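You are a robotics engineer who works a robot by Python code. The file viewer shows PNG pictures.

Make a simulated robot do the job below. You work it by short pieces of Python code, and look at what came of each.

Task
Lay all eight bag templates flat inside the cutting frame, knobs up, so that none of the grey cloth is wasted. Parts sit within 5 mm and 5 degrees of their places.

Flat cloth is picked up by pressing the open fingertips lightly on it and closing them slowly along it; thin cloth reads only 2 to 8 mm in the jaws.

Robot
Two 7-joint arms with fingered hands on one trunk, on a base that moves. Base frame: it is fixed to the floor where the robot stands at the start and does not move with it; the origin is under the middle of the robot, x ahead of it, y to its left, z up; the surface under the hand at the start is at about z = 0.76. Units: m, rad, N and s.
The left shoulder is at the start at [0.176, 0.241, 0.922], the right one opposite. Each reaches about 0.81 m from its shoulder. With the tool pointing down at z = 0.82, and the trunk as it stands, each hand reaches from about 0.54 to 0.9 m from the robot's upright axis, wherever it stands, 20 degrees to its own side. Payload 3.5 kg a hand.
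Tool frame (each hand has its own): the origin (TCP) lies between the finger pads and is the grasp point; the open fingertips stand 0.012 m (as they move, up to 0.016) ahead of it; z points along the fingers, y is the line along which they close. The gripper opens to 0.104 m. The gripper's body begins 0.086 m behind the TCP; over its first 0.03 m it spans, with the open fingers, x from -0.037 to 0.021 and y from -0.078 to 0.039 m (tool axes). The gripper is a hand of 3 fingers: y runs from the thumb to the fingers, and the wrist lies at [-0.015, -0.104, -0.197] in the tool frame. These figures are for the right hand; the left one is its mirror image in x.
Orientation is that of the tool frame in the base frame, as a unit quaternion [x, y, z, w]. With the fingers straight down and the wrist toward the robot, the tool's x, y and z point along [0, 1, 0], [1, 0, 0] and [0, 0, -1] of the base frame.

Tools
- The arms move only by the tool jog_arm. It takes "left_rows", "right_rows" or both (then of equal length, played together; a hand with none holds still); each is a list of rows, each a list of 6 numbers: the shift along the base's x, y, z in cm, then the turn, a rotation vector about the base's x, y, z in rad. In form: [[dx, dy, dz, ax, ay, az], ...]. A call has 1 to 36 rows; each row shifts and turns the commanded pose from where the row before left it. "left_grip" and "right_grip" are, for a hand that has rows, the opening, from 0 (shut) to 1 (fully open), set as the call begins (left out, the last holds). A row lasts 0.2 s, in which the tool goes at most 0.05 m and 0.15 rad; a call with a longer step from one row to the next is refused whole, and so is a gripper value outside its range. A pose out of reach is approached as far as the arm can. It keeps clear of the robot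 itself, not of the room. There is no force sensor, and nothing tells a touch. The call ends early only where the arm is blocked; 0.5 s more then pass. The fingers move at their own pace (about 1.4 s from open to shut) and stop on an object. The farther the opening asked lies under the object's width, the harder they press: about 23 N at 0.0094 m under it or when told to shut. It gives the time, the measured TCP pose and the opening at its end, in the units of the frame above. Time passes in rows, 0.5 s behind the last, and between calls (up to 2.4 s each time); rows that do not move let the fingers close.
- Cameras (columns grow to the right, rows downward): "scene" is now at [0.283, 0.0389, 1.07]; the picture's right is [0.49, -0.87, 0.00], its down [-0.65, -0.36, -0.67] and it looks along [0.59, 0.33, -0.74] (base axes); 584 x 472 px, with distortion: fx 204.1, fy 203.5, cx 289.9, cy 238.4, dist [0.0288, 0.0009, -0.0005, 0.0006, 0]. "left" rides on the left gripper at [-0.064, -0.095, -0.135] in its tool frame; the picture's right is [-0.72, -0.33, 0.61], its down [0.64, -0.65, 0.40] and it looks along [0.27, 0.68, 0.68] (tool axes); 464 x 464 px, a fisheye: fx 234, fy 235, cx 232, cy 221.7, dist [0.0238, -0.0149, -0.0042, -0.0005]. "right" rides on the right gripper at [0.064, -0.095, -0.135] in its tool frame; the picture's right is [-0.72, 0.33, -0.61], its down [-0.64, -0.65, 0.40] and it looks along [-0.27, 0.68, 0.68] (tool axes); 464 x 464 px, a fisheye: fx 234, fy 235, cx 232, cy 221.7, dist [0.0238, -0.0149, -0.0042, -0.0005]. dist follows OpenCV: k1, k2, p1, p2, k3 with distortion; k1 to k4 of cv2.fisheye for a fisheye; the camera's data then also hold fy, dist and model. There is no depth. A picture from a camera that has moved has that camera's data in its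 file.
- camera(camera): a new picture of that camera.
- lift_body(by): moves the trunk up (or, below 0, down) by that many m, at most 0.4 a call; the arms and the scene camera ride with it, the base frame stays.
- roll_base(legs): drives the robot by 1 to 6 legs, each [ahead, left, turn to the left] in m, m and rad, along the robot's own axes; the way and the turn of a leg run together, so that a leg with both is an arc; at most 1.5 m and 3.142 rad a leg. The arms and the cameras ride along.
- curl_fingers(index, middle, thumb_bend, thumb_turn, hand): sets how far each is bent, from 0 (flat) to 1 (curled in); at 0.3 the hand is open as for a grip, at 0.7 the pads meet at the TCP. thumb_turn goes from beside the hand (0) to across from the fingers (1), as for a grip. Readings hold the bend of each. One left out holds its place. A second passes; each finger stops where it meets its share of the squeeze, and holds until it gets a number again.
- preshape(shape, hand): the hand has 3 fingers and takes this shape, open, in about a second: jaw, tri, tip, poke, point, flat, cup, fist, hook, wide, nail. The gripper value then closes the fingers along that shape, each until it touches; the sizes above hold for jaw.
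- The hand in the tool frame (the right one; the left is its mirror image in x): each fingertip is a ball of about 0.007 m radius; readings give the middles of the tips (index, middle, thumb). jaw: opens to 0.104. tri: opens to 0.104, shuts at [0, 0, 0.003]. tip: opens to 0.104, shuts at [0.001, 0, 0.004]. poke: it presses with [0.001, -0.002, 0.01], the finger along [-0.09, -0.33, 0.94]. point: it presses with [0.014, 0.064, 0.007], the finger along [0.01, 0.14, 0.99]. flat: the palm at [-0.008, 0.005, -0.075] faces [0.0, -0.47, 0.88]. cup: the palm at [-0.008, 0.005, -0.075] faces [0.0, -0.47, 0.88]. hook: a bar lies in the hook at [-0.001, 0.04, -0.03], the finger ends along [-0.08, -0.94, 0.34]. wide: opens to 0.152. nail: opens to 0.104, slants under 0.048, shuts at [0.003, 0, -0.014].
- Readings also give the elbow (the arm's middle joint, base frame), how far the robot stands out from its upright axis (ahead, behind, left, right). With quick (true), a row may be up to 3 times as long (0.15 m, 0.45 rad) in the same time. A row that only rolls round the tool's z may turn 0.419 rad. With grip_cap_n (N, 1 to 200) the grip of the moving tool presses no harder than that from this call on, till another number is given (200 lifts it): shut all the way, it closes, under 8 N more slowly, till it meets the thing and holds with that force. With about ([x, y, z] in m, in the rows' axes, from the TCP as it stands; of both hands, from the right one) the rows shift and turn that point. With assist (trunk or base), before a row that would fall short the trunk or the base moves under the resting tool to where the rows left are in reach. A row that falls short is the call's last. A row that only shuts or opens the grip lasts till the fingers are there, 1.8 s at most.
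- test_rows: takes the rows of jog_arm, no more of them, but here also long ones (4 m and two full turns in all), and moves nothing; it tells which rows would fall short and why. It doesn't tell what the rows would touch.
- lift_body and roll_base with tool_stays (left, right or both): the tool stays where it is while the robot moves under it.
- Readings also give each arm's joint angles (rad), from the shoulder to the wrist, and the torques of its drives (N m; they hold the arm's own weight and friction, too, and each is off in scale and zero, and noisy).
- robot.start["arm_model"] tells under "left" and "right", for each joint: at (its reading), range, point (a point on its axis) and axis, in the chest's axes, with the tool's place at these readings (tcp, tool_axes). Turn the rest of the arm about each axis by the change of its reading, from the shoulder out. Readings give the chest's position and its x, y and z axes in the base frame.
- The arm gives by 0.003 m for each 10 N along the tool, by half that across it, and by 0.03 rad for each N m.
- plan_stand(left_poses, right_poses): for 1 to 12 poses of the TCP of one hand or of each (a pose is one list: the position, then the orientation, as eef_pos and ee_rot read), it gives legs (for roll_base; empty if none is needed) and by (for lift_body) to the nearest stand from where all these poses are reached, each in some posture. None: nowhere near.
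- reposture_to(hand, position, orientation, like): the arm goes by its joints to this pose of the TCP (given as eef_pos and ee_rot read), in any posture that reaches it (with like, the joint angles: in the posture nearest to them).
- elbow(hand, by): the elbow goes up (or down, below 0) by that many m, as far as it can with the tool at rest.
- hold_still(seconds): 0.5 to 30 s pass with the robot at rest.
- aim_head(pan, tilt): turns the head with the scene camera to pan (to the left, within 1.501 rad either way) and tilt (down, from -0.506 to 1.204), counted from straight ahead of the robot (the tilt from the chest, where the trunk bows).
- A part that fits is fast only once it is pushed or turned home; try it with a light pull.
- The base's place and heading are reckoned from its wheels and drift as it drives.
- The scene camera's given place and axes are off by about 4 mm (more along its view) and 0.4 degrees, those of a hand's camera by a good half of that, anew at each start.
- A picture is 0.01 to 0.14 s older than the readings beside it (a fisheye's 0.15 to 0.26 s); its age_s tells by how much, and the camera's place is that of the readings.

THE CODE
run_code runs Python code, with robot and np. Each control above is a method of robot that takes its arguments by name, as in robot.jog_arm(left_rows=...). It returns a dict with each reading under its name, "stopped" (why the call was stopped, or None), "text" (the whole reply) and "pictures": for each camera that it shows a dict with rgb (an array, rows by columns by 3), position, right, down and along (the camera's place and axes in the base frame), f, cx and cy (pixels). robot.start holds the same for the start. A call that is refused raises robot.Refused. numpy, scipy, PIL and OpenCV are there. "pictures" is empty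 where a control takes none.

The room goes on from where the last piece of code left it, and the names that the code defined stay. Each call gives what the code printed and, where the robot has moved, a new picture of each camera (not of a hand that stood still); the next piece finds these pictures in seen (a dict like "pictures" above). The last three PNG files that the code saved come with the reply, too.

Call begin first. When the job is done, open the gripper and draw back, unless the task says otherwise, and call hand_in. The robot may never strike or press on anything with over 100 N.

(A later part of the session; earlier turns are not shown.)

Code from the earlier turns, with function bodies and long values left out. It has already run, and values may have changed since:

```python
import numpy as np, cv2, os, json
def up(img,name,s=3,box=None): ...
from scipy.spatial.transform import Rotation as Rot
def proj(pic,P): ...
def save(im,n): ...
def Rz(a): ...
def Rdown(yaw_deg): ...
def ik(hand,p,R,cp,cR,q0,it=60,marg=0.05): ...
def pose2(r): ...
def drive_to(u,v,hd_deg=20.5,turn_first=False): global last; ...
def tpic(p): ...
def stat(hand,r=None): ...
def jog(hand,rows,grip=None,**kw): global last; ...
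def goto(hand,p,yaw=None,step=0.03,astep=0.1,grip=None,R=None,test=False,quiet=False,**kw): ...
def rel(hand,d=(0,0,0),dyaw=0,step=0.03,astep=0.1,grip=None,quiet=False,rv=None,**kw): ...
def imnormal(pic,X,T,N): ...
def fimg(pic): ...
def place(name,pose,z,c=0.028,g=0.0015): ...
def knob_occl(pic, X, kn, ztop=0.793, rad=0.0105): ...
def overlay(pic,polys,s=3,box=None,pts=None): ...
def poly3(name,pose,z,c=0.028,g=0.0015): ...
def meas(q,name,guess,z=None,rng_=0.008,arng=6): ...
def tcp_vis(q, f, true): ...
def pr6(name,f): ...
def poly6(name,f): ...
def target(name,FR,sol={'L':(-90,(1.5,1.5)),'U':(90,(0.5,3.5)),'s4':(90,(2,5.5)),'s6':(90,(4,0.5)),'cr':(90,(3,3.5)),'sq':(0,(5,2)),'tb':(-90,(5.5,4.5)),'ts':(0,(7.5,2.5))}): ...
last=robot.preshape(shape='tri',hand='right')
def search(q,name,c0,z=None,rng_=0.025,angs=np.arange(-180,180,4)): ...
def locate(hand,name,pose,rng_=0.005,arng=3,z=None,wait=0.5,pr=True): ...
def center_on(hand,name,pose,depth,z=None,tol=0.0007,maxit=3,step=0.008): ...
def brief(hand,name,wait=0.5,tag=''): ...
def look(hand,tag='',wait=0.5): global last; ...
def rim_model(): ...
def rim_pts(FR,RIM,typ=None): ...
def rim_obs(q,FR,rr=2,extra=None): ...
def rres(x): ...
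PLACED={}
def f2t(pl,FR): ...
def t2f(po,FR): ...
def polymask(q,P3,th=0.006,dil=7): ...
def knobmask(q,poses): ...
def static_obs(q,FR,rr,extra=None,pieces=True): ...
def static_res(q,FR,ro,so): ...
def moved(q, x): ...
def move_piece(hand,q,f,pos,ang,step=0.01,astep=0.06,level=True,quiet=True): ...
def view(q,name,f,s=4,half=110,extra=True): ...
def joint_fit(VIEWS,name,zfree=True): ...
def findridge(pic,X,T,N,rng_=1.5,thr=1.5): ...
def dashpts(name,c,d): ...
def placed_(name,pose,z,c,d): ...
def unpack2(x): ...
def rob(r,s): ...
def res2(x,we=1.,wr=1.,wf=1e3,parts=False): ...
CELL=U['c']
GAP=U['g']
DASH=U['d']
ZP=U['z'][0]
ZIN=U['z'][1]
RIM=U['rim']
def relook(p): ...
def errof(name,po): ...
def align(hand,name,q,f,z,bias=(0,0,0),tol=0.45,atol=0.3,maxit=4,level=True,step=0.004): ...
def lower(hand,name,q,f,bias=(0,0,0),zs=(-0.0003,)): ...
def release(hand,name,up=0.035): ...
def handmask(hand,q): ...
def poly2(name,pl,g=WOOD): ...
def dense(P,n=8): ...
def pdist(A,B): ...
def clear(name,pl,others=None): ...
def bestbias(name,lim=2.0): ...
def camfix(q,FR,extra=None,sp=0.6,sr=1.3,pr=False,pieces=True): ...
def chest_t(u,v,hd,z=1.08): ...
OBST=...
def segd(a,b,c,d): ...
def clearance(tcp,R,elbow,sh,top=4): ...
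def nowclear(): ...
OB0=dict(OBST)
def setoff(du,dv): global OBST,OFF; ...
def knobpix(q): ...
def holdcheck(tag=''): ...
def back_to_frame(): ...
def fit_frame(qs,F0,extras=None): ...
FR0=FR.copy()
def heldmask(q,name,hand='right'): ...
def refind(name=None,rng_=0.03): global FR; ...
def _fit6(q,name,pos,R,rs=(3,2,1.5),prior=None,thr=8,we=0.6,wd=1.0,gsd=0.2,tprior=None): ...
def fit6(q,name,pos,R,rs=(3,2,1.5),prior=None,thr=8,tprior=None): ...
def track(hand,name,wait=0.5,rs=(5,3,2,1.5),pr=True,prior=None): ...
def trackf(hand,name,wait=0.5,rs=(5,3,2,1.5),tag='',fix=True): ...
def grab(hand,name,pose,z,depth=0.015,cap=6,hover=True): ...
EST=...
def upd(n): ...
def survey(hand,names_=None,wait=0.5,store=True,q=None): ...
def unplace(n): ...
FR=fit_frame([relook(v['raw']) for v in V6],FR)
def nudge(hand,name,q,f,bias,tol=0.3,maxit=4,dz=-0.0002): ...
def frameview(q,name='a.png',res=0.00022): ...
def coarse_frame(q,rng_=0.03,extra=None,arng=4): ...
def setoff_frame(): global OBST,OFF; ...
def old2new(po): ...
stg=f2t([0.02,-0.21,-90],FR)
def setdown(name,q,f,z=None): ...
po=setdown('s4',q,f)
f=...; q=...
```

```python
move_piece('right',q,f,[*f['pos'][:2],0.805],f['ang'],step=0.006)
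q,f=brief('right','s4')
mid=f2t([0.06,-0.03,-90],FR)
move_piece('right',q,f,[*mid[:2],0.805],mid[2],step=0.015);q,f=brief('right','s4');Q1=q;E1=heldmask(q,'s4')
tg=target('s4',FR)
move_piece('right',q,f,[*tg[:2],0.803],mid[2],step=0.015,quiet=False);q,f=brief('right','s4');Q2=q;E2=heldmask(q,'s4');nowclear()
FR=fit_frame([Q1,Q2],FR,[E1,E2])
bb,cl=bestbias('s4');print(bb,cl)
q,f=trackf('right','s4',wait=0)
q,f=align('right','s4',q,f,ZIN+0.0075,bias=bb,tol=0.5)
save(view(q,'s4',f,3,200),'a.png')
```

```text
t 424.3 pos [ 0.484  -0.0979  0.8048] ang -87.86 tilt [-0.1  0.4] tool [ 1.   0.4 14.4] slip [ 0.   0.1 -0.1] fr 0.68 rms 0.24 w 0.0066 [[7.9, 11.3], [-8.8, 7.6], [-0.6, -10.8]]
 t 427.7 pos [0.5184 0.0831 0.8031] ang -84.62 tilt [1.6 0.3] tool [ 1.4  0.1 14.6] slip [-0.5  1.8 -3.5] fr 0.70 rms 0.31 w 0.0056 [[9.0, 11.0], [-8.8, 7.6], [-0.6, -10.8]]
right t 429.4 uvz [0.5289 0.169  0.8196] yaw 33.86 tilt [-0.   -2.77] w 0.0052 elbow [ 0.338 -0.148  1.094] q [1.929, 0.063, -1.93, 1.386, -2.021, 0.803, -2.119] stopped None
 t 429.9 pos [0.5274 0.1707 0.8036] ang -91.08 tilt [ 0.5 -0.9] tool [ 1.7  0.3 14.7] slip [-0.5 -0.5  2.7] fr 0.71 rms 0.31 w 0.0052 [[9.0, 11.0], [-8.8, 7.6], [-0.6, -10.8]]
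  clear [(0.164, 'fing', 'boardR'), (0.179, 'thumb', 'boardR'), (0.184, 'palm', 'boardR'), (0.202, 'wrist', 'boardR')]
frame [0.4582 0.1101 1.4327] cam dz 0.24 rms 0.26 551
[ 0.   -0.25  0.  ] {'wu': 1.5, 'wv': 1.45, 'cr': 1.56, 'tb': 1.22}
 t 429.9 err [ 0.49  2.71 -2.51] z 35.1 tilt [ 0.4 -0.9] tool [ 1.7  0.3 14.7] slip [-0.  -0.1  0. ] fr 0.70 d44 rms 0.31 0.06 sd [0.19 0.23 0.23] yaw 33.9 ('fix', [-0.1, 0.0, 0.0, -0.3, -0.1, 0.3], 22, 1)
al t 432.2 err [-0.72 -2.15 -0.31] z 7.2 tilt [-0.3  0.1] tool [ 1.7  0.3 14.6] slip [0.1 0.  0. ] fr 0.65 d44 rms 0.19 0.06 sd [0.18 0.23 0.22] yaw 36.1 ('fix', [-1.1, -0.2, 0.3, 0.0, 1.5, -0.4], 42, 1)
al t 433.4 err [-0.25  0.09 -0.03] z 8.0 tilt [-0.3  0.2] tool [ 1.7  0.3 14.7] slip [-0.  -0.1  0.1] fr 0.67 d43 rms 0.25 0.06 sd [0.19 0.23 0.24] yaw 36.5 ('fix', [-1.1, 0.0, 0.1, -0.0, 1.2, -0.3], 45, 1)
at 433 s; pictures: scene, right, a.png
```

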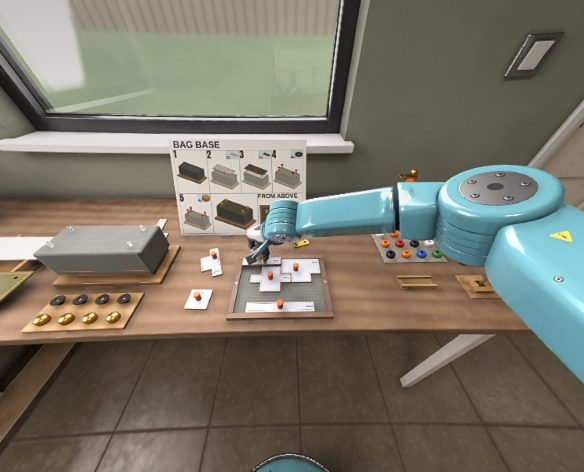

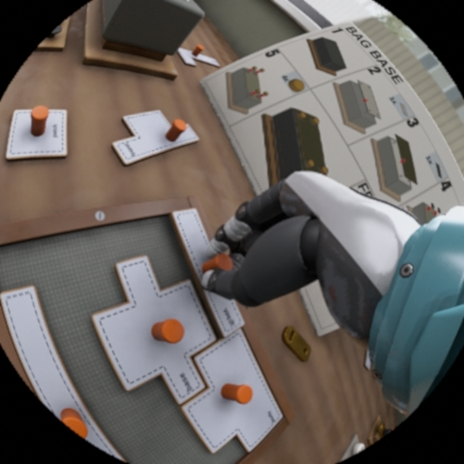

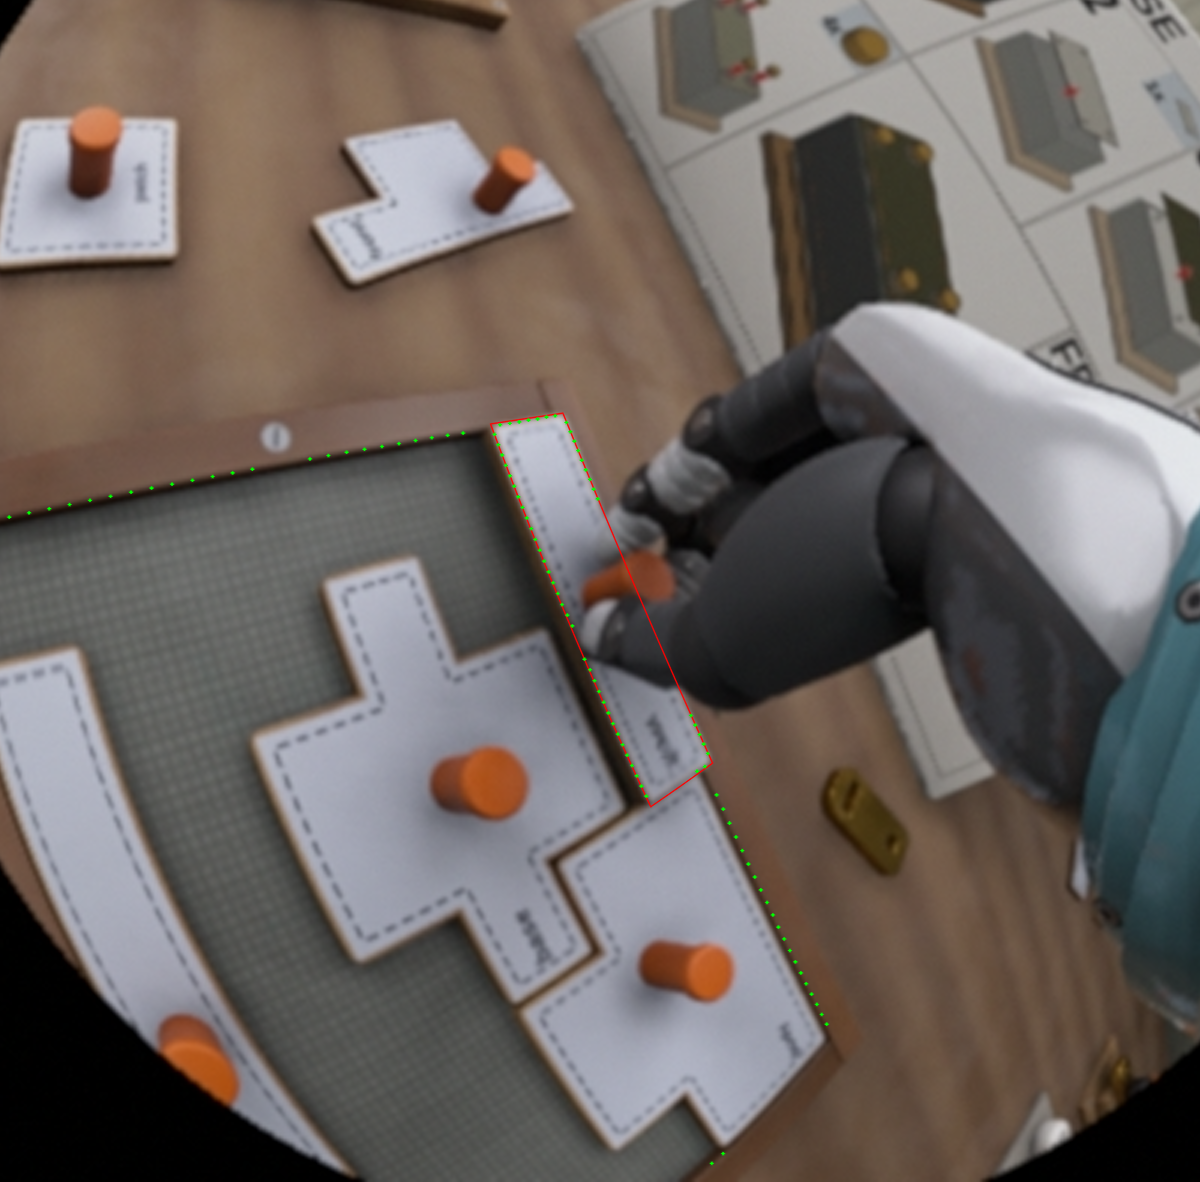

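```python
def insert(name,q,f,bias):
    for dz in(0.0055,0.002):
        q,f=lower('right',name,q,f,bias=bias,zs=(dz,))
        if dz>0.005:
            e=f['err']-np.array(bias)
            if np.abs(e[:2]).max()>0.6 or abs(e[2])>0.4: q,f=nudge('right',name,q,f,bias,tol=0.5,dz=0.0055)
    ok=f['pos'][2]-ZIN<0.0033 and np.abs(f['tilt']).max()<1.5
    print('entered' if ok else 'NOT entered');return q,f,ok
q,f,ok=insert('s4',q,f,(0,0,0))
if ok:q,f=lower('right','s4',q,f,bias=(0.3,0.1,0))
save(view(q,'s4',f,4,130),'a.png')
```

```text
down t 434.6 err [-0.13 -0.02  0.07] z 5.6 tilt [-0.3  0.3] tool [ 1.6  0.3 14.7] slip [-0.1  0.1 -0.1] fr 0.65 d44 rms 0.24 0.06 sd [0.18 0.23 0.23] yaw 36.4 ('fix', [-0.9, -1.1, -1.2, -0.5, 1.1, -1.0], 45, 1)
down t 436.0 err [-1.13  0.02 -0.03] z 2.1 tilt [-0.4  0.3] tool [ 1.7  0.3 14.7] slip [ 0.2 -0.1  0.1] fr 0.65 d44 rms 0.22 0.06 sd [0.18 0.23 0.23] yaw 36.4 ('fix', [-1.4, -0.7, -1.3, -0.5, 1.5, -0.5], 45, 1)
entered
down t 437.3 err [ 0.17 -0.1  -0.15] z 0.8 tilt [-0.4  2.2] tool [ 2.  -0.3 14.3] slip [1.5 1.1 0.1] fr 0.68 d43 rms 0.24 0.06 sd [0.18 0.23 0.23] yaw 36.4 ('fix', [-1.0, -0.6, -0.9, -0.7, 1.1, 0.0], 43, 1)
at 437 s; pictures: scene, right, a.png
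```

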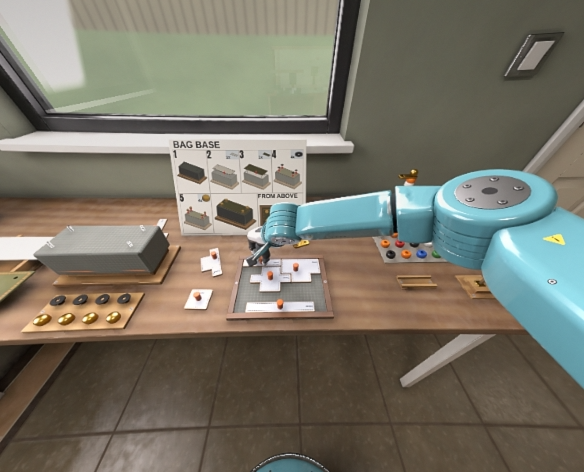

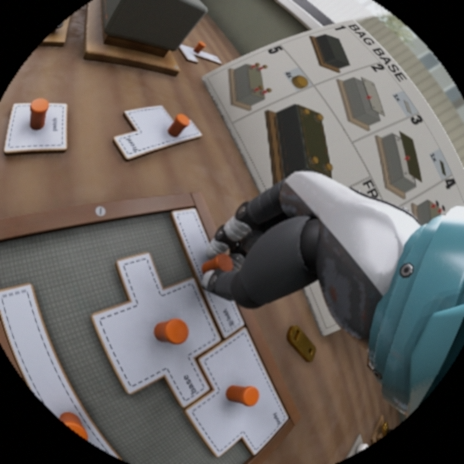

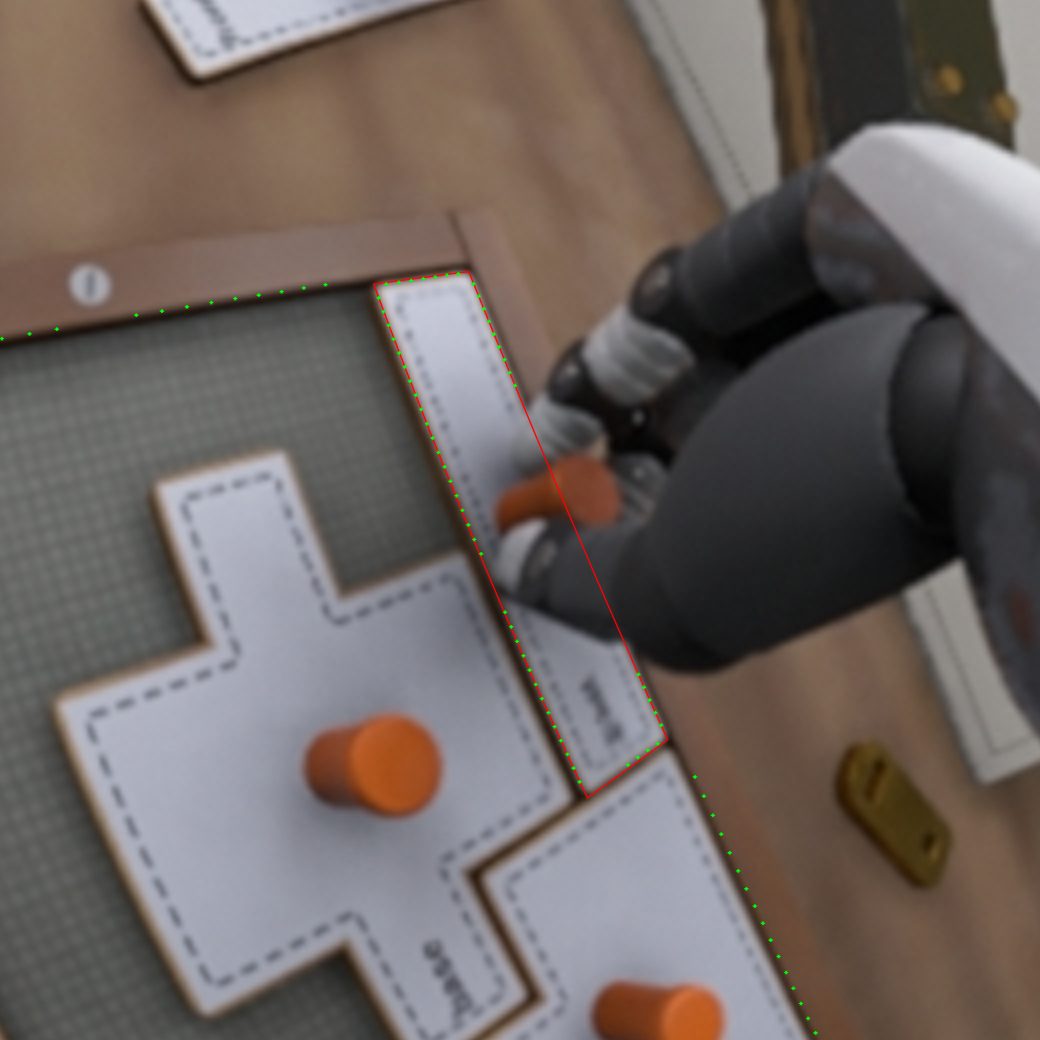

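```python
q,out=release('right','s4',up=0.04)
p_=f2t([0.08,-0.01,0],FR)
goto('right',(p_[0],p_[1],0.83),-30,quiet=True);q,out=survey('right');nowclear()
frameview(q)
for n in PLACED:print(n,clear(n,PLACED[n]))
```

```text
open t 439.6 err [ 0.13 -0.32 -0.05] z 0.5 tilt [-0.2  0.6] tool [ 2.1 -0.6 14.3] slip [-1.4 -0.8 -0.1] fr 0.58 d38 rms 0.21 0.08 sd [0.18 0.3  0.23] yaw 36.4 ('fix', [-1.1, -0.6, -0.9, -0.6, 1.1, -0.1], 43, 1)
   cr err [-0.04  0.93 -0.11] z -0.6 frac 1.00 dashes 90 rms 0.24 0.15 sd [0.2  0.16 0.09] mean [ 0.18  0.45 -0.06]
    tb seems to have moved
   tb err [-0.36  1.25 -0.25] z -0.6 frac 1.00 dashes 80 rms 0.20 0.19 sd [0.25 0.26 0.11] mean [-0.36  1.25 -0.25]
   s6 err [-0.35  0.83 -0.3 ] z 0.1 frac 0.47 dashes 54 rms 0.18 0.07 sd [0.16 0.2  0.1 ] mean [-0.56  0.42 -0.28]
   s4 err [-0.27 -0.29 -0.05] z -0.2 frac 0.76 dashes 53 rms 0.11 0.16 sd [0.3  0.18 0.13] mean [-0.27 -0.29 -0.05]
   fix [-0.2 -0.  -1.1  0.5  1.4 -2.1] 68 1
   cr err [ 0.17  0.5  -0.14] z 0.1 frac 1.00 dashes 88 rms 0.26 0.13 sd [0.16 0.2  0.09] mean [ 0.18  0.45 -0.07]
   tb err [ 0.21  0.37 -0.18] z 0.0 frac 0.66 dashes 52 rms 0.17 0.14 sd [0.16 0.32 0.11] mean [ 0.05  0.9  -0.21]
   s6 err [-0.94  0.45 -0.34] z 0.0 frac 0.74 dashes 59 rms 0.08 0.07 sd [0.26 0.55 0.11] mean [-0.61  0.42 -0.29]
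    s4 seems to have moved
   s4 err [ 0.45 -0.49 -0.05] z 0.1 frac 0.88 dashes 59 rms 0.32 0.25 sd [0.17 0.18 0.1 ] mean [ 0.45 -0.49 -0.05]
   fix [-0.7 -1.   0.6 -1.6  0.6 -0.2] 32 2
  clear [(0.104, 'fing', 'boardR'), (0.149, 'palm', 'boardR'), (0.155, 'thumb', 'boardR'), (0.199, 'wrist', 'boardR')]
cr {'tb': 1.21, 's4': 2.04}
tb {'wu': 1.3, 'wv': 1.95, 'cr': 1.21, 's4': 0.48}
s6 {'wu': 0.48}
s4 {'wu': 1.01, 'wv': 1.68, 'cr': 2.04, 'tb': 0.48}
at 445 s; pictures: scene, right, a.png
```

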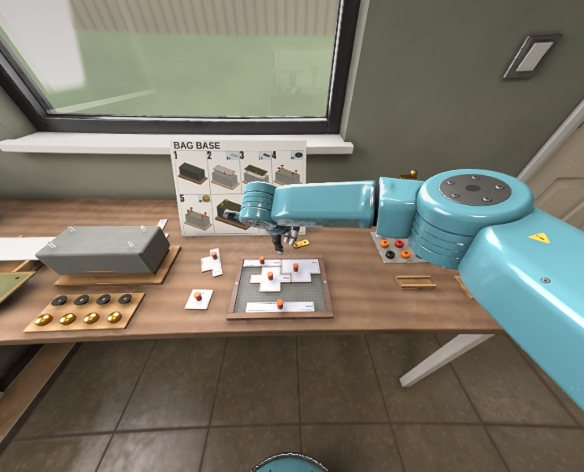

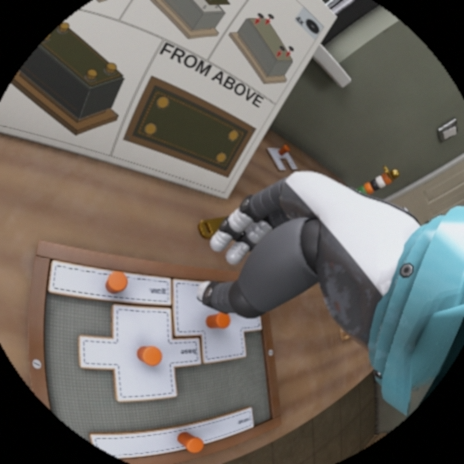

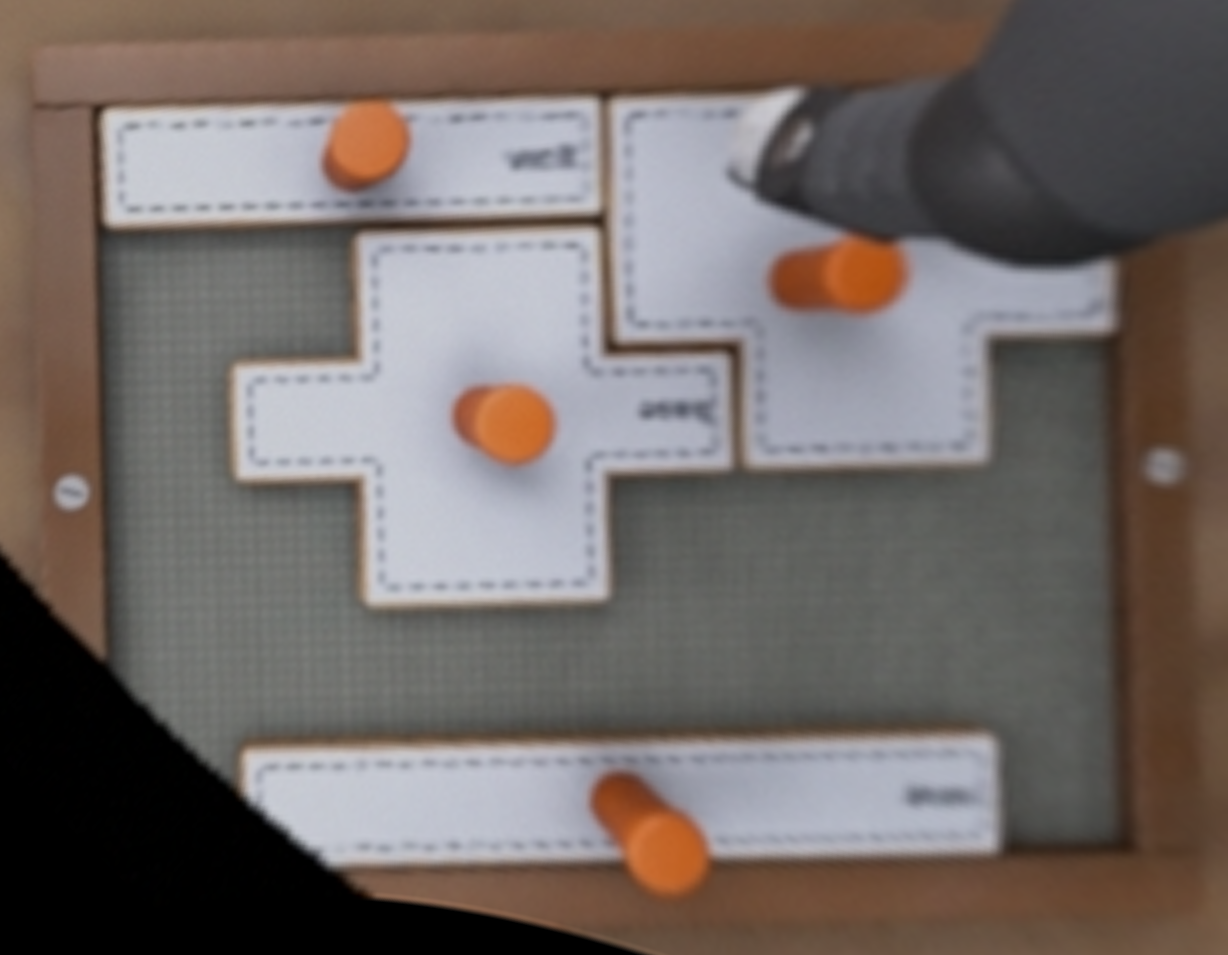

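```python
EST['tb']=[(t2f(target('tb',FR),FR)+[0.00023,0.00037,-0.12],np.array([0.1,0.1,0.07]))];upd('tb')
_rim_obs=rim_obs
def rim_obs(q,FR,rr=2,extra=None):
    ro=_rim_obs(q,FR,rr,extra);X,_,_=rim_pts([0,0,0],RIM)
    for n_,v in PLACED.items():
        P=(poly2(n_,v)*1e3).astype(np.float32)
        near=np.array([cv2.pointPolygonTest(P,(float(x*1e3),float(y*1e3)),True)>-4 for x,y,_ in X]);ro['ok']&=~near
    return ro
def survey(hand,names_=None,wait=0.5,store=True,q=None):
    global PLACED
    if q is None:q=look(hand,wait=wait)
    q0=q;out={};allp=dict(PLACED)
    for n in names_ or list(allp):
        po=f2t(allp[n],FR);c_=proj(q0,np.r_[po[:2],ZIN])
        if np.hypot(c_[0]-232,c_[1]-222)>240:continue
        ex=polymask(q0,poly3(n,po,ZIN,CELL,GAP),th=0.0,dil=3)|knobmask(q0,[po])
        PLACED={k:v for k,v in allp.items() if k!=n and k in EST}
        try:q=camfix(q0,FR,extra=ex)
        finally:PLACED=allp
        q2=dict(q);q2['mask']=q['mask']|knobmask(q,[f2t(v,FR) for k,v in PLACED.items() if k!=n])
        try:f=fit6(q2,n,[*po[:2],ZIN],Rz(np.radians(po[2])),rs=(2,1.5),prior=(0.0002,0.2))
        except Exception as e_: print('  ',n,'failed',e_);continue
        if f['dok'].sum()<14: continue
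        po=np.r_[f['pos'][:2],f['ang']];pl=t2f(po,FR);out[n]=(pl,f)
        sl=np.abs(q['position'][:2]-po[:2])/(q['position'][2]-ZIN)
        sd=np.r_[np.sqrt(f['sd'][:2]**2+0.15**2+(0.4*sl)**2),np.hypot(f['sd'][5]*0.57,0.08)]
        if store:
            if n in EST and (np.abs((pl-PLACED[n])[:2]*1e3)>np.maximum(3*sd[:2],0.7)).any(): print('   ',n,'seems to have moved');EST[n]=[]
            EST.setdefault(n,[]).append((pl,sd));upd(n)
        print('  ',n,'err',errof(n,po).round(2),'z %.1f'%((f['pos'][2]-ZIN)*1e3),'frac %.2f dashes %d rms %.2f %.2f'%(f['frac'],f['dok'].sum(),f['rms'],f['drms']),'sd',sd.round(2),'mean',errof(n,f2t(PLACED[n],FR)).round(2))
    return q,out
q,out=survey('right',wait=0)
# visibility by yaw
qh=relook(Q2['raw'])
for n in('U','L','ts','sq'):
    row=[]
    for yaw in range(-70,81,15):
        a=target(n,[0,0,0])[2];Rrel=Rdown(yaw).T@Rz(np.radians(a))
        X,T,N=dashpts(n,CELL,DASH);R=qh['Rt']@Rrel;p=qh['pt']+qh['Rt']@[0.001,0,0.015]
        Xw=X@R.T+p;a_,t_,n_=imnormal(qh,Xw,T@R.T,N@R.T);ai=np.round(a_).astype(int);ok=~qh['mask'][ai[:,1],ai[:,0]]&~knob_occl(qh,Xw,p,ztop=p[2]+0.023)
        J=[]
        for k in range(6):
            d=np.zeros(6);d[k]=1;X2=(X@(Rot.from_rotvec(d[3:]*0.01745*0.1).as_matrix()@R).T+p+d[:3]*1e-4);J.append(((proj(qh,X2)-a_)*n_).sum(1)[ok]*10)
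        J=np.array(J).T;sd=np.sqrt(np.diag(np.linalg.inv(J.T@J+np.diag([.04,.04,.09,.01,.01,0]))))*0.2
        row.append('%d:%d %.2f/%.2f/%.2f'%(yaw,ok.sum(),np.hypot(*sd[:2]),np.hypot(*sd[3:5]),sd[5]))
    print(n,' | '.join(row))
OBST=dict(OB0);qn=last['right_joint angles']
for stand in[(0.08,0.07,0),(0.08,0.12,0),(0.08,0.02,0)]:
    cp,cR=chest_t(*stand);print(stand)
    for yaw in(-10,0,10):
      for z in(0.78,0.85):
        pt=np.array([0.82,-0.141,z]);qq,ok,Ps=ik('right',pt,Rdown(yaw),cp,cR,qn,200);print('  ',yaw,z,ok,qq.round(2),Ps[3].round(2),clearance(pt,Rdown(yaw),Ps[3],Ps[1],3))
setoff_frame()
```

```text
cr err [ 0.24  0.49 -0.13] z 0.1 frac 1.00 dashes 88 rms 0.26 0.12 sd [0.16 0.2  0.09] mean [ 0.19  0.46 -0.08]
   tb err [ 0.3   0.41 -0.15] z 0.0 frac 0.66 dashes 52 rms 0.17 0.14 sd [0.16 0.32 0.11] mean [ 0.25  0.37 -0.13]
   s6 err [-0.9   0.47 -0.34] z 0.0 frac 0.74 dashes 59 rms 0.08 0.07 sd [0.26 0.56 0.11] mean [-0.63  0.43 -0.29]
   s4 err [ 0.48 -0.53 -0.03] z 0.1 frac 0.87 dashes 59 rms 0.31 0.25 sd [0.17 0.18 0.1 ] mean [ 0.46 -0.51 -0.04]
U -70:33 0.23/0.49/0.25 | -55:36 0.26/1.33/0.37 | -40:36 0.25/1.24/0.26 | -25:39 0.23/0.47/0.20 | -10:38 0.33/0.53/0.18 | 5:34 0.34/0.67/0.23 | 20:34 0.27/0.73/0.28 | 35:34 0.22/0.84/0.35 | 50:39 0.19/0.59/0.13 | 65:44 0.20/0.47/0.11 | 80:50 0.19/0.40/0.12
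L -70:35 0.28/0.73/0.28 | -55:35 0.21/0.81/0.32 | -40:36 0.24/0.81/0.29 | -25:35 0.31/0.81/0.26 | -10:36 0.26/0.58/0.21 | 5:47 0.20/0.36/0.09 | 20:56 0.18/0.32/0.11 | 35:60 0.15/0.32/0.14 | 50:63 0.13/0.33/0.15 | 65:66 0.12/0.34/0.16 | 80:63 0.14/0.41/0.15
ts -70:59 0.14/0.23/0.10 | -55:61 0.12/0.23/0.10 | -40:62 0.12/0.24/0.10 | -25:62 0.12/0.26/0.10 | -10:54 0.13/0.37/0.13 | 5:52 0.14/0.44/0.12 | 20:51 0.14/0.54/0.10 | 35:50 0.16/0.60/0.08 | 50:49 0.22/0.60/0.09 | 65:48 0.28/0.60/0.18 | 80:46 0.30/0.60/0.27
sq -70:30 0.26/1.62/0.24 | -55:28 0.28/1.59/0.38 | -40:27 0.29/1.53/0.39 | -25:30 0.32/1.15/0.32 | -10:30 0.29/0.63/0.22 | 5:30 0.27/0.66/0.23 | 20:30 0.26/1.62/0.24 | 35:28 0.28/1.59/0.38 | 50:27 0.29/1.53/0.39 | 65:30 0.32/1.15/0.32 | 80:30 0.29/0.63/0.22
(0.08, 0.07, 0)
   -10 0.78 True [ 1.77  0.41 -1.86  1.02 -2.02  0.88 -2.08] [ 0.48 -0.27  1.05] [(0.044, 'cam', 'boardR'), (0.049, 'fing', 'wall'), (0.06, 'palm', 'wall')]
   -10 0.85 True [ 1.88  0.45 -1.8   1.09 -1.96  1.   -2.15] [ 0.47 -0.28  1.09] [(0.018, 'palm', 'sill'), (0.028, 'fing', 'sill'), (0.049, 'fing', 'wall')]
   0 0.78 True [ 1.78  0.44 -1.87  1.02 -1.91  0.77 -2.32] [ 0.47 -0.27  1.05] [(0.046, 'fore', 'tab'), (0.048, 'fing', 'wall'), (0.051, 'wrist', 'tab')]
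   0 0.85 True [ 1.88  0.48 -1.8   1.09 -1.87  0.91 -2.37] [ 0.47 -0.29  1.09] [(0.016, 'palm', 'sill'), (0.027, 'fing', 'sill'), (0.048, 'fing', 'wall')]
   10 0.78 True [ 1.78  0.46 -1.88  0.98 -1.74  0.68 -2.62] [ 0.47 -0.28  1.05] [(0.03, 'fore', 'tab'), (0.037, 'wrist', 'tab'), (0.049, 'fing', 'wall')]
   10 0.85 True [ 1.88  0.5  -1.79  1.05 -1.72  0.83 -2.65] [ 0.47 -0.29  1.08] [(0.015, 'palm', 'sill'), (0.028, 'fing', 'sill'), (0.049, 'fing', 'wall')]
(0.08, 0.12, 0)
   -10 0.78 True [ 1.78  0.51 -1.88  1.03 -1.97  0.82 -2.18] [ 0.47 -0.24  1.05] [(0.044, 'cam', 'boardR'), (0.049, 'fing', 'wall'), (0.06, 'palm', 'wall')]
   -10 0.85 True [ 1.89  0.54 -1.81  1.09 -1.92  0.96 -2.24] [ 0.46 -0.25  1.09] [(0.018, 'palm', 'sill'), (0.028, 'fing', 'sill'), (0.049, 'fing', 'wall')]
   0 0.78 True [ 1.79  0.53 -1.89  1.01 -1.83  0.72 -2.44] [ 0.46 -0.25  1.06] [(0.048, 'fing', 'wall'), (0.048, 'fore', 'tab'), (0.051, 'wrist', 'tab')]
   0 0.85 True [ 1.89  0.57 -1.81  1.08 -1.8   0.87 -2.49] [ 0.46 -0.26  1.09] [(0.016, 'palm', 'sill'), (0.027, 'fing', 'sill'), (0.048, 'fing', 'wall')]
   10 0.78 True [ 1.78  0.54 -1.89  0.96 -1.62  0.65 -2.78] [ 0.46 -0.25  1.05] [(0.031, 'fore', 'tab'), (0.037, 'wrist', 'tab'), (0.049, 'fing', 'wall')]
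   10 0.85 True [ 1.88  0.58 -1.81  1.03 -1.64  0.8  -2.79] [ 0.46 -0.26  1.08] [(0.015, 'palm', 'sill'), (0.028, 'fing', 'sill'), (0.049, 'fing', 'wall')]
(0.08, 0.02, 0)
   -10 0.78 True [ 1.76  0.3  -1.85  0.97 -2.05  0.92 -2.02] [ 0.49 -0.28  1.05] [(0.044, 'cam', 'boardR'), (0.049, 'fing', 'wall'), (0.058, 'fore', 'tab')]
   -10 0.85 True [ 1.88  0.33 -1.79  1.04 -1.99  1.05 -2.08] [ 0.48 -0.29  1.08] [(0.018, 'palm', 'sill'), (0.028, 'fing', 'sill'), (0.049, 'fing', 'wall')]
   0 0.78 True [ 1.77  0.34 -1.85  0.99 -1.96  0.82 -2.23] [ 0.48 -0.29  1.05] [(0.043, 'fore', 'tab'), (0.048, 'fing', 'wall'), (0.051, 'wrist', 'tab')]
   0 0.85 True [ 1.87  0.37 -1.79  1.06 -1.91  0.95 -2.29] [ 0.48 -0.3   1.08] [(0.016, 'palm', 'sill'), (0.027, 'fing', 'sill'), (0.048, 'fing', 'wall')]
   10 0.78 True [ 1.77  0.36 -1.86  0.97 -1.81  0.72 -2.51] [ 0.48 -0.3   1.05] [(0.028, 'fore', 'tab'), (0.037, 'wrist', 'tab'), (0.049, 'fing', 'wall')]
   10 0.85 True [ 1.87  0.4  -1.78  1.04 -1.78  0.86 -2.54] [ 0.48 -0.31  1.08] [(0.015, 'palm', 'sill'), (0.028, 'fing', 'sill'), (0.049, 'fing', 'wall')]
at 445 s; pictures: none, as the robot has not moved
```

```python
p_=old2new([0.45,-0.12,0]);goto('right',(p_[0],p_[1],0.86),p_[2]-3,grip=0.34);nowclear()
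s_=old2new([0.075,0.075,0]);print(s_)
r=drive_to(s_[0],s_[1],np.degrees(pose2(last)[2]));stat('right');nowclear()
q=look('right')
u0=old2new([0.82,-0.141,27]);UU=search(q,'U',u0[:2],rng_=0.025,angs=np.arange(15,45,2));print(u0,UU)
pts=np.array([OBST['tower'][1],OBST['tab'][1],OBST['boardR'][0],OBST['boardR'][1],OBST['sill'][0]])
save(overlay(q,[poly3('U',UU[1],ZP,CELL,GAP)],s=3,pts=proj(q,pts)),'a.png')
```

```text
right t 447.1 uvz [ 0.4599 -0.1048  0.8574] yaw -1.79 tilt [-0.13 -0.22] w 0.034 elbow [ 0.248 -0.368  1.11 ] q [2.016, 0.876, -1.88, 2.164, -2.218, 1.251, -1.663] stopped None
  clear [(0.197, 'fore', 'stick'), (0.2, 'upper', 'stick'), (0.222, 'fing', 'boardR'), (0.241, 'wrist', 'stick')]
[0.0808016  0.08168762 1.27929268]
drive [[0.15626826818730408, -0.001992530838155882, 0]] None [0.0521, 0.105, 0.371] [0.086 0.08 ]
right t 449.0 uvz [ 0.6202 -0.1048  0.8587] yaw -1.70 tilt [-0.19 -0.13] w 0.034 elbow [ 0.409 -0.37   1.109] q [2.014, 0.874, -1.88, 2.162, -2.217, 1.253, -1.662] stopped None
  clear [(0.104, 'upper', 'stick'), (0.112, 'fore', 'stick'), (0.124, 'palm', 'tab'), (0.129, 'fing', 'tab')]
[ 0.83043832 -0.11762566 28.27929268] (np.float32(40.3464), array([ 0.83343832, -0.12062566, 27.        ]))
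at 449 s; pictures: scene, right, left, a.png
```

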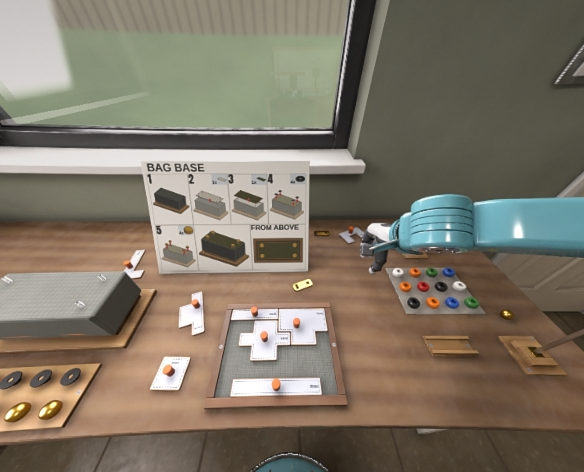

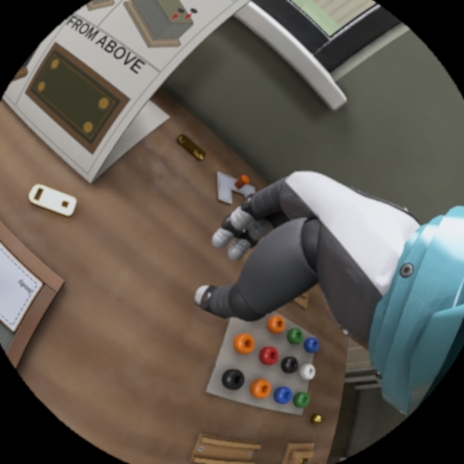

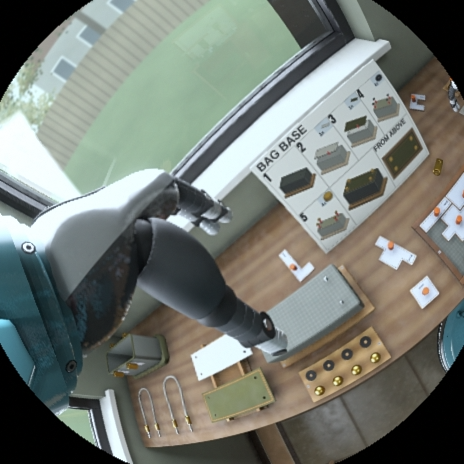

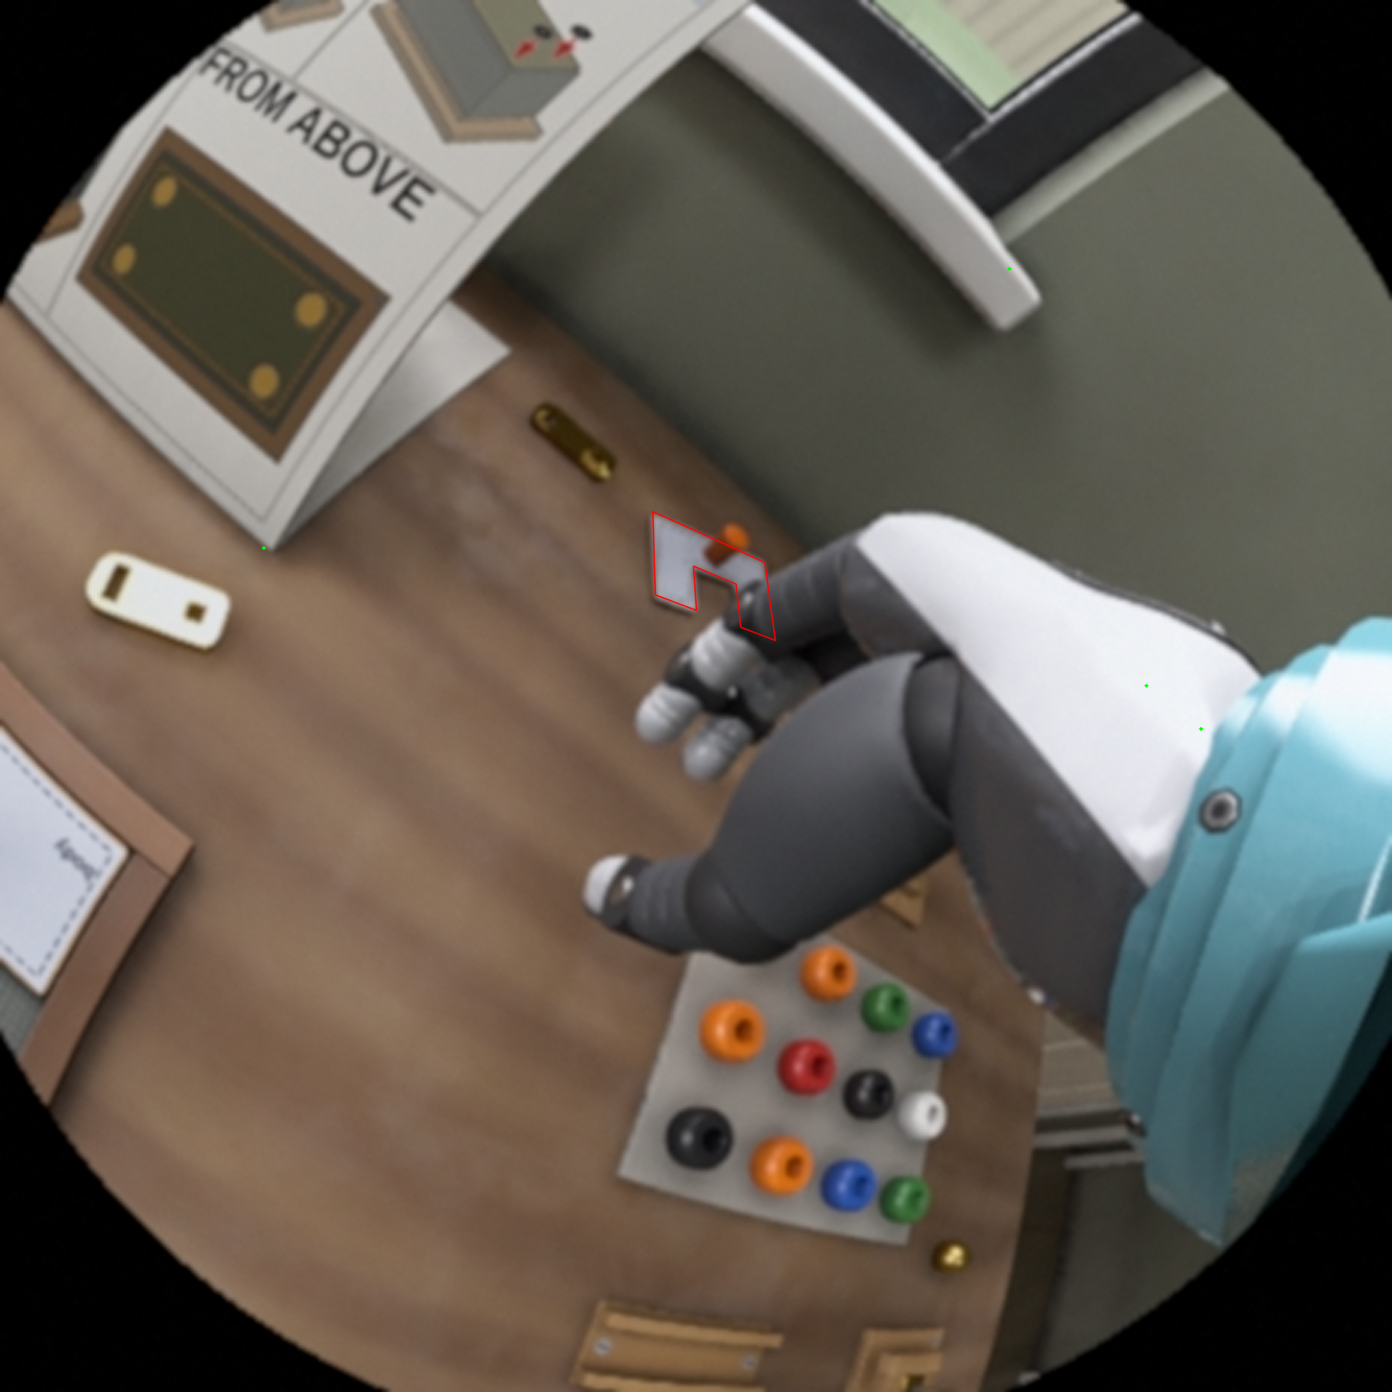

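```python
goto('right',(0.72,-0.116,0.825),-3,step=0.02);nowclear()
t=goto('right',(UU[1][0],UU[1][1],0.78),-3,step=0.02,test=True)
goto('right',(0.78,-0.119,0.812),-3,step=0.015);nowclear()
q,f=locate('right','U',UU[1])
s=tpic(robot.camera(camera='scene')['pictures']['scene']);up(s['rgb'],'a.png',4,box=(260,130,520,330))
```

```text
right t 451.4 uvz [ 0.7218 -0.1148  0.8244] yaw -2.52 tilt [-0.13  0.19] w 0.034 elbow [ 0.441 -0.332  1.088] q [1.908, 0.716, -1.869, 1.7, -2.171, 1.052, -1.871] stopped None
  clear [(0.075, 'palm', 'tab'), (0.079, 'wrist', 'tab'), (0.089, 'upper', 'stick'), (0.099, 'fore', 'stick')]
every row is in reach
right fingertips at the last pose, as now bent (base frame): [[0.841, 0.194, 0.777], [0.847, 0.177, 0.777], [0.797, 0.171, 0.778]]
right t 452.6 uvz [ 0.7781 -0.1185  0.8116] yaw -3.57 tilt [0.25 0.03] w 0.034 elbow [ 0.462 -0.3    1.079] q [1.848, 0.592, -1.848, 1.384, -2.089, 0.944, -2.025] stopped None
  clear [(0.059, 'wrist', 'tab'), (0.075, 'palm', 'tab'), (0.08, 'cam', 'boardR'), (0.08, 'palm', 'sill')]
U pos [ 0.8324 -0.119   0.7642] ang 28.40 tilt [-0.01  0.03] rms 0.11 frac 0.56 sd [0.3  0.14 0.41 0.16 0.16 0.22] in tool [ 1.57 54.28 47.29]
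   tcp [ 0.7779 -0.1176  0.8113] yaw -3.54 tilt [ 0.36 -0.19]
at 453 s; pictures: scene, right, a.png
```

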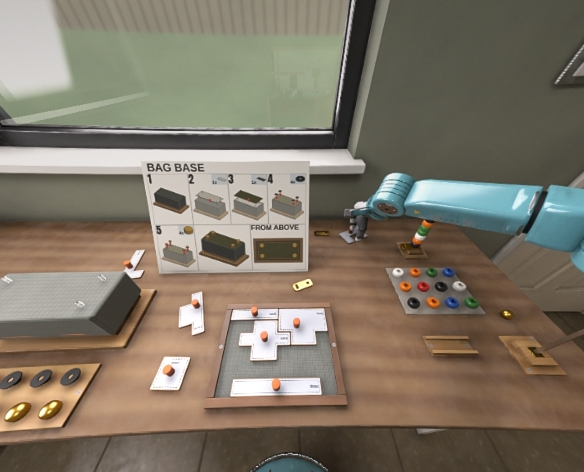

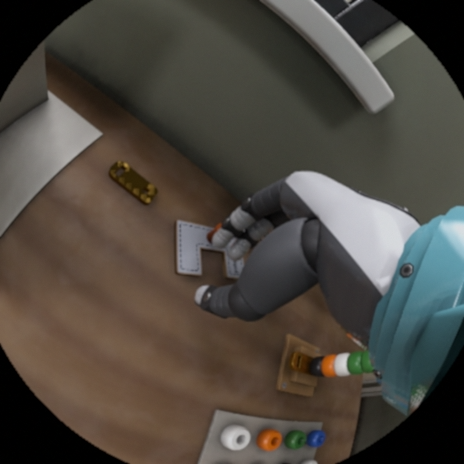

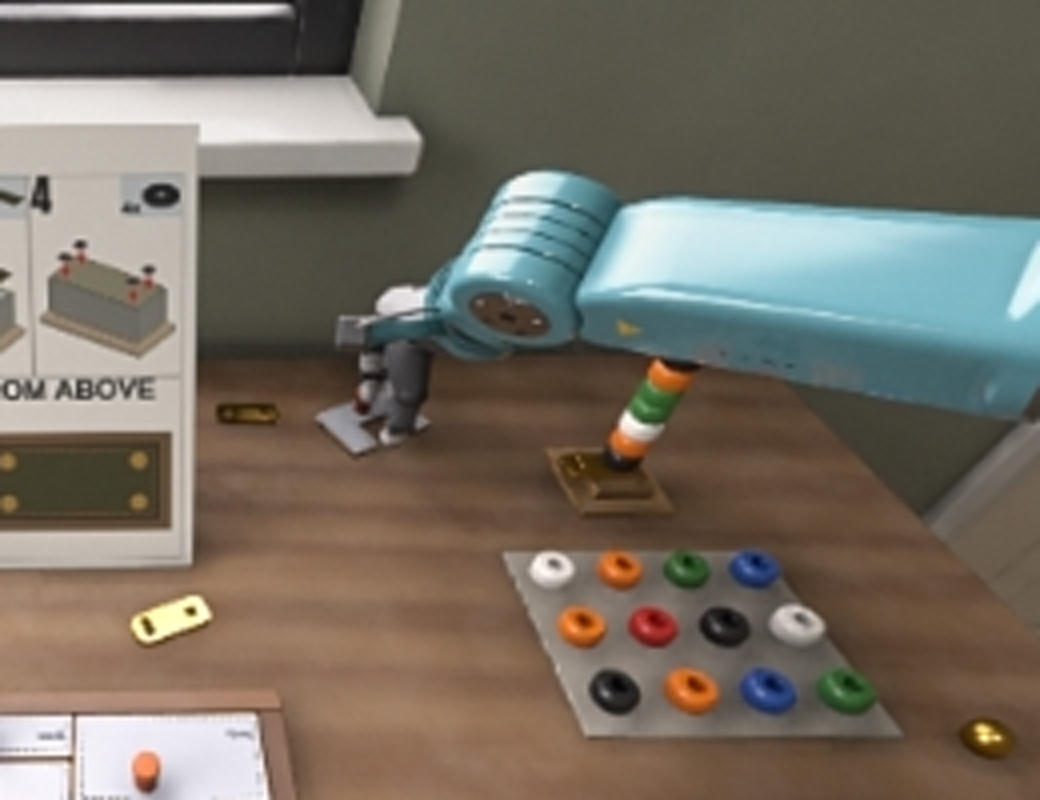

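```python
po=f['pose']
goto('right',(po[0],po[1],0.807),-5,step=0.012);nowclear()
q,f=grab('right','U',po,ZP);nowclear()
rel('right',(0,0,0.005),step=0.002,quiet=True)
for k in range(3):q,f=brief('right','U',1.0,'up')
save(view(q,'U',f,4,110),'a.png')
```

```text
right t 454.5 uvz [ 0.8323 -0.1198  0.8093] yaw -4.81 tilt [0.1  0.06] w 0.034 elbow [ 0.486 -0.251  1.062] q [1.796, 0.414, -1.806, 0.991, -1.95, 0.881, -2.253] stopped None
  clear [(0.036, 'fing', 'wall'), (0.038, 'palm', 'sill'), (0.046, 'palm', 'wall'), (0.057, 'cam', 'boardR')]
U pos [ 0.833  -0.1196  0.7649] ang 28.37 tilt [-0.01  0.  ] rms 0.18 frac 0.68 sd [0.13 0.1  0.3  0.15 0.16 0.12] in tool [-0.95  0.33 43.55]
   tcp [ 0.8328 -0.1188  0.8084] yaw -4.79 tilt [0.11 0.04]
U pos [ 0.8328 -0.1201  0.7643] ang 28.59 tilt [-0.02  0.02] rms 0.22 frac 0.58 sd [0.14 0.1  0.31 0.16 0.16 0.14] in tool [ 0.85 -0.56 31.23]
   tcp [ 0.8333 -0.121   0.7955] yaw -4.71 tilt [ 0.05 -0.03]
U pos [ 0.8328 -0.1201  0.7641] ang 28.59 tilt [-0.   -0.01] rms 0.21 frac 0.58 sd [0.14 0.1  0.31 0.16 0.16 0.14] in tool [ 0.89 -0.56 31.37]
   tcp [ 0.8333 -0.121   0.7955] yaw -4.72 tilt [ 0.05 -0.03]
U pos [ 0.8325 -0.12    0.7644] ang 28.27 tilt [-0.06 -0.01] rms 0.22 frac 0.42 sd [0.14 0.1  0.28 0.16 0.16 0.15] in tool [-0.48 -0.68 14.23]
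   tcp [ 0.8332 -0.1196  0.7787] yaw -4.75 tilt [0.05 0.05]
U pos [ 0.8322 -0.1202  0.765 ] ang 28.12 tilt [-0.08  0.03] rms 0.21 frac 0.42 sd [0.13 0.1  0.28 0.16 0.16 0.13] in tool [-0.32  0.33 15.29]
   tcp [ 0.8319 -0.1199  0.7803] yaw -4.81 tilt [0.1  0.03]
closed t 462.8 pos [ 0.8309 -0.1211  0.7652] ang 25.50 tilt [-0.6  2.1] tool [-1.5 -0.9 15.2] slip [ 2.  -0.7  2.6] fr 0.58 rms 0.23 w 0.0053 [[9.1, 6.8], [-8.9, 9.2], [0.2, -13.8]]
  clear [(0.036, 'fing', 'wall'), (0.046, 'palm', 'wall'), (0.053, 'fore', 'tab'), (0.054, 'cam', 'boardR')]
up t 464.7 pos [ 0.8299 -0.1223  0.7689] ang 26.45 tilt [-0.6  3.2] tool [-1.5 -1.1 15.2] slip [ 1.1 -0.  -0.8] fr 0.58 rms 0.24 w 0.0052 [[9.1, 6.8], [-9.1, 9.7], [0.2, -13.8]]
up t 465.7 pos [ 0.83   -0.1223  0.7689] ang 26.47 tilt [-0.6  3.2] tool [-1.5 -1.1 15.2] slip [ 0.  0. -0.] fr 0.58 rms 0.25 w 0.0052 [[9.1, 6.8], [-9.1, 9.7], [0.2, -13.8]]
up t 466.7 pos [ 0.8301 -0.1223  0.7689] ang 26.50 tilt [-0.6  3.2] tool [-1.5 -1.1 15.2] slip [-0.1  0.  -0. ] fr 0.58 rms 0.26 w 0.0052 [[9.1, 6.8], [-9.1, 9.7], [0.2, -13.8]]
at 467 s; pictures: scene, right, a.png
```

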